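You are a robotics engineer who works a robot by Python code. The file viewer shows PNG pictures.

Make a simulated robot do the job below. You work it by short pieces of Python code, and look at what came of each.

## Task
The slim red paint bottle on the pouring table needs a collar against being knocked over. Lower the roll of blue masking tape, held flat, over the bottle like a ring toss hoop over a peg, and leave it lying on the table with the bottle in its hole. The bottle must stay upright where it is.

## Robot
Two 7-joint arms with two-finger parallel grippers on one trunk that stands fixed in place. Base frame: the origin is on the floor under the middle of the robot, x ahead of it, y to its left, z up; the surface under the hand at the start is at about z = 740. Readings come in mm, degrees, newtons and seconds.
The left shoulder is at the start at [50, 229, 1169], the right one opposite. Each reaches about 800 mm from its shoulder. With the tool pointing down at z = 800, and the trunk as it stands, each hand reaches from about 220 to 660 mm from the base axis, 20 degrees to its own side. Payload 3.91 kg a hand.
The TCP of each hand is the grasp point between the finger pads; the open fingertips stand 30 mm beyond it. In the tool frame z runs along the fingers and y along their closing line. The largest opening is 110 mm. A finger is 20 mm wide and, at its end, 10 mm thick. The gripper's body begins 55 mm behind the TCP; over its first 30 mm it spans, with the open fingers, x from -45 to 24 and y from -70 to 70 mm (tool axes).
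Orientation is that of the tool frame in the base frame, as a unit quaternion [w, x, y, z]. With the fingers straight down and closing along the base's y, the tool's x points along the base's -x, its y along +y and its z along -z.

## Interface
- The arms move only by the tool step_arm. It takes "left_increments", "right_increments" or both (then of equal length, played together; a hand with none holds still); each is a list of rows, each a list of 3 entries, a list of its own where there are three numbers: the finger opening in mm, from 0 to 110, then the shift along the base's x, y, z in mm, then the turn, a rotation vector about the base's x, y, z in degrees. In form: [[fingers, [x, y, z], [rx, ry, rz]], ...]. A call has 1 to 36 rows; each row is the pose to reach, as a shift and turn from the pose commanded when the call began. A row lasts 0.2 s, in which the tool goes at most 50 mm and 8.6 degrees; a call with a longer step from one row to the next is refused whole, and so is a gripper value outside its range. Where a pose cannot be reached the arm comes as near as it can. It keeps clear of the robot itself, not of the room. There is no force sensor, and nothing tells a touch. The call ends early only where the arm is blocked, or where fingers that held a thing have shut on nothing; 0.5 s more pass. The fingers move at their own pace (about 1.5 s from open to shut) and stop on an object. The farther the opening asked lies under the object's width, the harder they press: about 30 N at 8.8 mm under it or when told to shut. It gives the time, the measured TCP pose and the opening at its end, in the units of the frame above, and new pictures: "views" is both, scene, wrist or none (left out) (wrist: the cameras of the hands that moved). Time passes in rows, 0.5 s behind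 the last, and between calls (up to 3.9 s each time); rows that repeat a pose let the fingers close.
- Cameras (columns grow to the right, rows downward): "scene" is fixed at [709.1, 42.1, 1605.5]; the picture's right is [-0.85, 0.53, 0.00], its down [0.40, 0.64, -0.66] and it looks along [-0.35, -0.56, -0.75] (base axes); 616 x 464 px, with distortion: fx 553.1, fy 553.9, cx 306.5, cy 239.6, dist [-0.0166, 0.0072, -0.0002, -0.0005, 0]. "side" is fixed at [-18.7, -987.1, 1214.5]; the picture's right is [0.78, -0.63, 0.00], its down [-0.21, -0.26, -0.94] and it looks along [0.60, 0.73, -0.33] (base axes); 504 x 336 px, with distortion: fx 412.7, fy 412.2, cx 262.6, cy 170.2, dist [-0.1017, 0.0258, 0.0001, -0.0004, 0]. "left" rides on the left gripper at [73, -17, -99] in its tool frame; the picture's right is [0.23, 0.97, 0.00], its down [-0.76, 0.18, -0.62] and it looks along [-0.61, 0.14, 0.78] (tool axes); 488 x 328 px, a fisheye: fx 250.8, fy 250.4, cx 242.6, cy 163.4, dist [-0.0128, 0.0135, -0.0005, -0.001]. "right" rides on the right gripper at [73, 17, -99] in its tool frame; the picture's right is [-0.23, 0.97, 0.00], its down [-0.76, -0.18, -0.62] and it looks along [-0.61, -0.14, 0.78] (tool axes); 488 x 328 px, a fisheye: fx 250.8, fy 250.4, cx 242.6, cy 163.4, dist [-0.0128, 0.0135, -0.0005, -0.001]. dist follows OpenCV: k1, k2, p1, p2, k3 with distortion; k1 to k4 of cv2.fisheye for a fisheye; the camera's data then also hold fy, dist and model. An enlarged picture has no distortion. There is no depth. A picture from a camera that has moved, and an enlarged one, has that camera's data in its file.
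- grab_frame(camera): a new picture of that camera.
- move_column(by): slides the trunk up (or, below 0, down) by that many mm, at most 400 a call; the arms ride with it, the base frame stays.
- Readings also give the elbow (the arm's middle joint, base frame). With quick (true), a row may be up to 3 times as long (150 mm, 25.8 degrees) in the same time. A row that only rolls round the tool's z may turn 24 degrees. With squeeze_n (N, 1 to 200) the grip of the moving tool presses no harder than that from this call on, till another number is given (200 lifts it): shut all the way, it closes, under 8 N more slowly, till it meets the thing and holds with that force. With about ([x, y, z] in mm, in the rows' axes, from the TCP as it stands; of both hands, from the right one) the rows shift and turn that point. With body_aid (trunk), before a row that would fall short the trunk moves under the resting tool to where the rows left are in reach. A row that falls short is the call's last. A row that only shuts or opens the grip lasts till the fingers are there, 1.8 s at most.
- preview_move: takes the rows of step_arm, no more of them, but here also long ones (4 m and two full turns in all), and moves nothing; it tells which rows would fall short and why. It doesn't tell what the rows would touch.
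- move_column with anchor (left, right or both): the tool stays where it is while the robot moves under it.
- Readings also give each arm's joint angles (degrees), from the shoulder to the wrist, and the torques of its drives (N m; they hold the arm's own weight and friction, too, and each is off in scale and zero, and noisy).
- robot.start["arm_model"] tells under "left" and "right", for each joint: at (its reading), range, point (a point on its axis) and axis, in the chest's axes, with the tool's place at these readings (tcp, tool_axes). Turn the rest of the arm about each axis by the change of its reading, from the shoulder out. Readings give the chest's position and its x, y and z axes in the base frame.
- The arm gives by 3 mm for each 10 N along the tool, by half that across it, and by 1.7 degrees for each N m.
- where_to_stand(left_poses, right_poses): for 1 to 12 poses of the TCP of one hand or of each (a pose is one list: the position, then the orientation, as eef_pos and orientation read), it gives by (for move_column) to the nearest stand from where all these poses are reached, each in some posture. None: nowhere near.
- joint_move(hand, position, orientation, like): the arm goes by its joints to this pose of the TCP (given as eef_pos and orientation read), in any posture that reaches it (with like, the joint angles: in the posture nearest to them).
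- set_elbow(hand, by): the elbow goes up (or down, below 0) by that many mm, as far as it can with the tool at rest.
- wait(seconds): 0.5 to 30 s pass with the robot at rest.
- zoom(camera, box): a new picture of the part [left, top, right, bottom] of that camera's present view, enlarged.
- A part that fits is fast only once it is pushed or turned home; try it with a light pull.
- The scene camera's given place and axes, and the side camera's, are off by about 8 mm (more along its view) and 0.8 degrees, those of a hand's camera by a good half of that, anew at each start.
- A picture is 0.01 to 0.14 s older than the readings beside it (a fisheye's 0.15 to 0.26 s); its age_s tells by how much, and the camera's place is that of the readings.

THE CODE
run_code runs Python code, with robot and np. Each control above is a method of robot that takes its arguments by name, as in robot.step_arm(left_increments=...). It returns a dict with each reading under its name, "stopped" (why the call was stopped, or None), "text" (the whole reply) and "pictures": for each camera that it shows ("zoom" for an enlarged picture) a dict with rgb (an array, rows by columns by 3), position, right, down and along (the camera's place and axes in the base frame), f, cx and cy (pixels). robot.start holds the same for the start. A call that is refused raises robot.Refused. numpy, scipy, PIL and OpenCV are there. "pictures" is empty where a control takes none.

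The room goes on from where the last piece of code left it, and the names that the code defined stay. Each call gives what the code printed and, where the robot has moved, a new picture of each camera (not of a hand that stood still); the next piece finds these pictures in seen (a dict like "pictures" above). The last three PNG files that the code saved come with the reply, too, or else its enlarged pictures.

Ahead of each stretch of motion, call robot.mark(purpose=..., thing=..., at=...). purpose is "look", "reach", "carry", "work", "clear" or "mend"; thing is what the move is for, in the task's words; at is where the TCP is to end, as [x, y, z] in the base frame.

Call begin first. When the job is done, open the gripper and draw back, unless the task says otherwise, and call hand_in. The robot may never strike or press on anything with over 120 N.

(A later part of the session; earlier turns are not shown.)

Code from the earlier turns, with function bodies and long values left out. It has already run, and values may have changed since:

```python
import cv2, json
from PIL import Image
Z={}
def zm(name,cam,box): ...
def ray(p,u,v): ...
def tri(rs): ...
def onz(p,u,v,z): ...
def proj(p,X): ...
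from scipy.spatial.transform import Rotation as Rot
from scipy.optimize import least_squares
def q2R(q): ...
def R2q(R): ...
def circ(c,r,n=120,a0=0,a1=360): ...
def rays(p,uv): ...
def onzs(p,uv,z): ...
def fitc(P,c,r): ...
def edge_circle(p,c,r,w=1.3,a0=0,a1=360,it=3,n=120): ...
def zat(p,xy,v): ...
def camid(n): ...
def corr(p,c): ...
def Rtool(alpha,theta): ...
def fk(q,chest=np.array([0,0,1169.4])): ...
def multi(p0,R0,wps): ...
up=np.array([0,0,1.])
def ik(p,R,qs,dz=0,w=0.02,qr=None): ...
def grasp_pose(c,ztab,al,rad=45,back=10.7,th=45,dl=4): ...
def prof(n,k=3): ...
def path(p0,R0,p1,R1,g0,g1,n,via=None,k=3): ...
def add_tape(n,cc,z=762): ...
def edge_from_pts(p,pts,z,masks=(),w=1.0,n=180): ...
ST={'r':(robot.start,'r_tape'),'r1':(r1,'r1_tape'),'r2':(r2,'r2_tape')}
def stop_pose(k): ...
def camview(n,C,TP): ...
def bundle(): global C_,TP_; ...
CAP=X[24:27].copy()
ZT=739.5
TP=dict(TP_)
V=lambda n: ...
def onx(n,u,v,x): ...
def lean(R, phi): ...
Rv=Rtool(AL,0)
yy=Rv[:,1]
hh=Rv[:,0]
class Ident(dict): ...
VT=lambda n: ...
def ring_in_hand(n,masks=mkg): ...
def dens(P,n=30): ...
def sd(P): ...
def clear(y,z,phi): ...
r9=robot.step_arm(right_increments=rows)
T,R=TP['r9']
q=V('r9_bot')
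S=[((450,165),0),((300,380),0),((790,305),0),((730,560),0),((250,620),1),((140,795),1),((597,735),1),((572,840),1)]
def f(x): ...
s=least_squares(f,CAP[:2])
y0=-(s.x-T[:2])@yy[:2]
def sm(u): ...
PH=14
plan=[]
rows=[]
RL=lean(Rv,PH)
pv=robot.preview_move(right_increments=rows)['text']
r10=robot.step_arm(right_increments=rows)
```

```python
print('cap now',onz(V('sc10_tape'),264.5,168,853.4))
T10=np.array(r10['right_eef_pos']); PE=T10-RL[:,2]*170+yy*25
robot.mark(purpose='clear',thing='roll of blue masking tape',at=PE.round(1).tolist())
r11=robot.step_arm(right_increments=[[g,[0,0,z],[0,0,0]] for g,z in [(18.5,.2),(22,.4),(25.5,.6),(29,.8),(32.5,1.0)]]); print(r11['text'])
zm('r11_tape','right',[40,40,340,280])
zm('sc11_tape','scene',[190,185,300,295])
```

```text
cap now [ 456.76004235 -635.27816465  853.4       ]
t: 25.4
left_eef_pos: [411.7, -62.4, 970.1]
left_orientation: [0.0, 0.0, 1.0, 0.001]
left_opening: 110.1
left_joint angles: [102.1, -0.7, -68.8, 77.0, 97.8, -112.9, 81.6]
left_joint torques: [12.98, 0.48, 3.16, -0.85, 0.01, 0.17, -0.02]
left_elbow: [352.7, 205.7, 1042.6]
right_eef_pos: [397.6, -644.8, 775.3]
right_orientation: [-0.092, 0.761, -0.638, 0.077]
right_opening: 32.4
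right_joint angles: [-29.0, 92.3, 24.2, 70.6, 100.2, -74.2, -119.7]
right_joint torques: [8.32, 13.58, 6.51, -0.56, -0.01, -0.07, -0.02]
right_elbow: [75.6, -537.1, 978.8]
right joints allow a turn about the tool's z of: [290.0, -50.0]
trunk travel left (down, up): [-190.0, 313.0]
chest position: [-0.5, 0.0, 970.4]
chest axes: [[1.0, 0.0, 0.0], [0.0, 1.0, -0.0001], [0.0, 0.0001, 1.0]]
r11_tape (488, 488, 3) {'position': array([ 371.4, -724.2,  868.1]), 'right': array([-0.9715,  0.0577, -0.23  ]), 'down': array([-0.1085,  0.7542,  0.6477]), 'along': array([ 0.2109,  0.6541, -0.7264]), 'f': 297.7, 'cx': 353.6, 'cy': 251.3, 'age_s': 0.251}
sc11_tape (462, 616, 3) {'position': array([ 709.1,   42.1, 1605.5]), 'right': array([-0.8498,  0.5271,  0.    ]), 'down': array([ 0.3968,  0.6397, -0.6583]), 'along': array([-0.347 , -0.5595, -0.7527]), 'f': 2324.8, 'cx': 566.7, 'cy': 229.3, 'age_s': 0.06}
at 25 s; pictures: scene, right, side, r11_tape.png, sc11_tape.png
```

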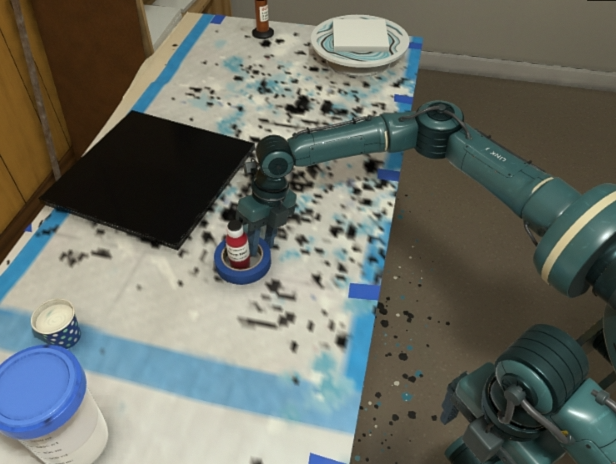

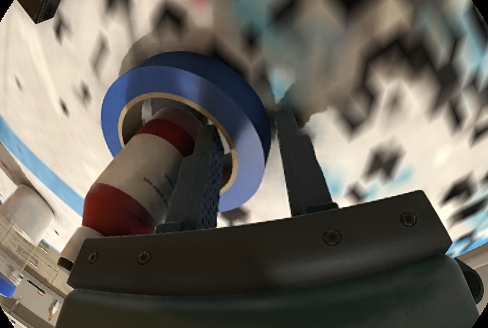

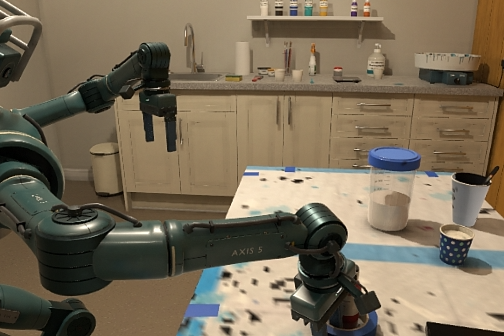

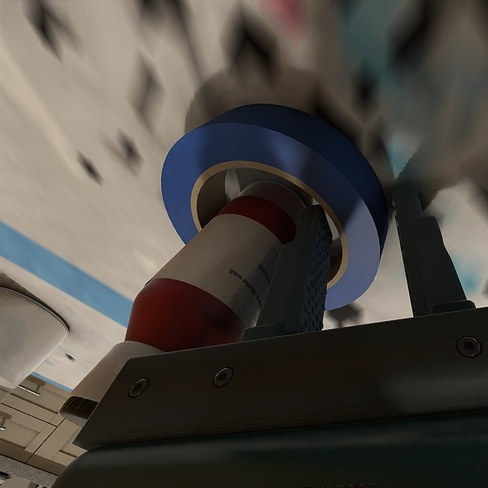

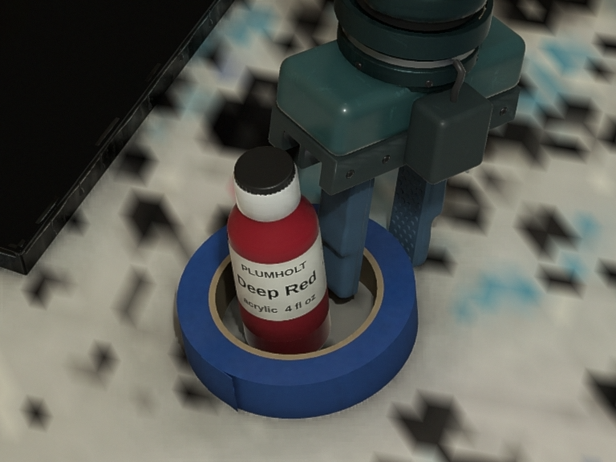

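```python
T11=np.array(r11['right_eef_pos'])
rows=path(T11,RL,PE,RL,32.5,32.5,11,via=T11+up*80+yy*11,k=4)
for r in rows:
    if r[1][2]>115: r[0]=80.0
print([(r[0],round(r[1][2]),round(float(np.array(r[1])@yy),1)) for r in rows])
pv=robot.preview_move(right_increments=rows)['text']; print(pv); assert 'every row' in pv
r12=robot.step_arm(right_increments=rows); print(r12['text'])
zm('sc12','scene',[193,200,283,290])
zm('si12','side',[295,250,405,336])
```

```text
[(32.5, 4, 0.5), (32.5, 13, 2.1), (32.5, 28, 5.1), (32.5, 48, 10.5), (32.5, 70, 17.9), (32.5, 92, 27.0), (32.5, 114, 37.7), (80.0, 135, 49.0), (80.0, 150, 58.2), (80.0, 160, 64.4), (80.0, 164, 67.0)]
every row is in reach
t: 27.9
left_eef_pos: [411.6, -62.4, 970.1]
left_orientation: [0.0, 0.0, 1.0, 0.001]
left_opening: 110.1
left_joint angles: [102.1, -0.7, -68.8, 77.0, 97.8, -112.9, 81.6]
left_joint torques: [12.96, 0.49, 3.28, -0.89, 0.01, 0.16, -0.04]
left_elbow: [352.7, 205.7, 1042.6]
right_eef_pos: [330.8, -656.7, 938.6]
right_orientation: [-0.093, 0.761, -0.637, 0.081]
right_opening: 79.7
right_joint angles: [-8.4, 86.5, 45.3, 71.7, 81.4, -111.5, -121.3]
right_joint torques: [6.66, 16.27, 5.48, 1.27, 0.04, 0.2, -0.06]
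right_elbow: [62.2, -539.9, 963.8]
right joints allow a turn about the tool's z of: [290.0, -50.0]
trunk travel left (down, up): [-190.0, 313.0]
chest position: [-0.5, -0.1, 970.4]
chest axes: [[1.0, 0.0, 0.0], [0.0, 1.0, 0.0], [0.0, 0.0, 1.0]]
sc12 (462, 616, 3) {'position': array([ 709.1,   42.1, 1605.5]), 'right': array([-0.8498,  0.5271,  0.    ]), 'down': array([ 0.3968,  0.6397, -0.6583]), 'along': array([-0.347 , -0.5595, -0.7527]), 'f': 2841.1, 'cx': 660.0, 'cy': 203.0, 'age_s': 0.092}
si12 (332, 504, 3) {'position': array([ -18.7, -987.1, 1214.5]), 'right': array([ 0.7752, -0.6317,  0.    ]), 'down': array([-0.2079, -0.2552, -0.9443]), 'along': array([ 0.5965,  0.732 , -0.3292]), 'f': 1512.5, 'cx': -76.3, 'cy': -294.4, 'age_s': 0.068}
at 28 s; pictures: scene, right, side, sc12.png, si12.png
```

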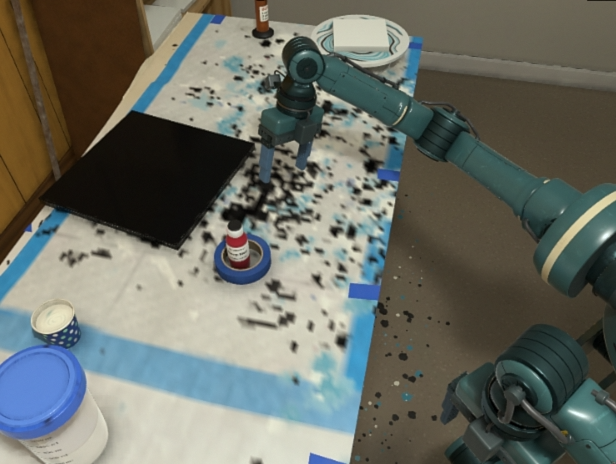

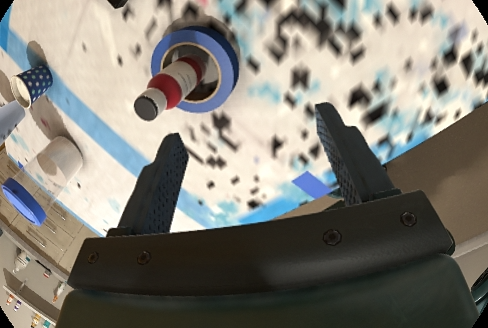

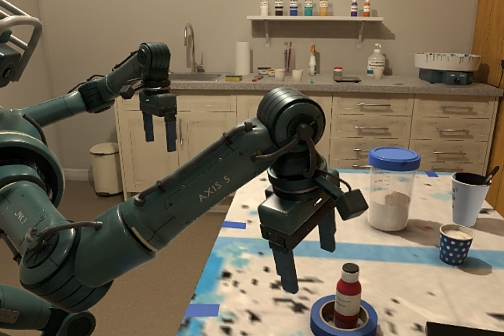

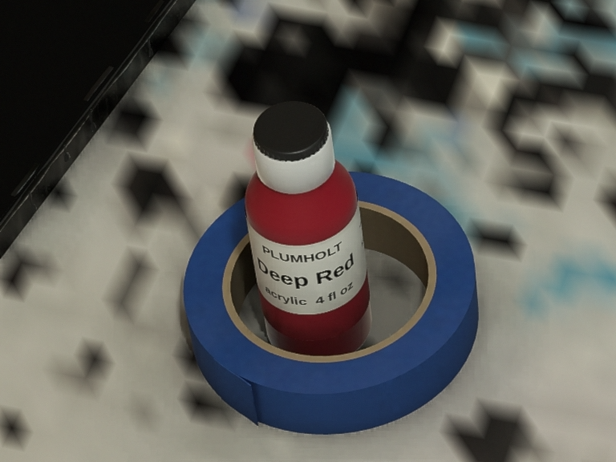

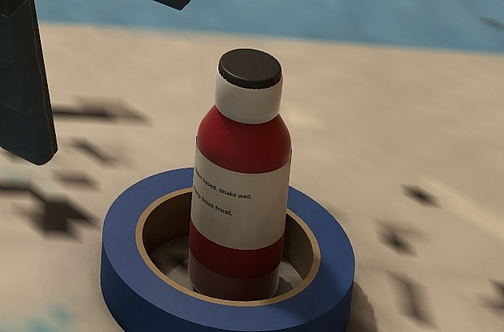

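Request:
hand_in()

```text
Handed in.
```

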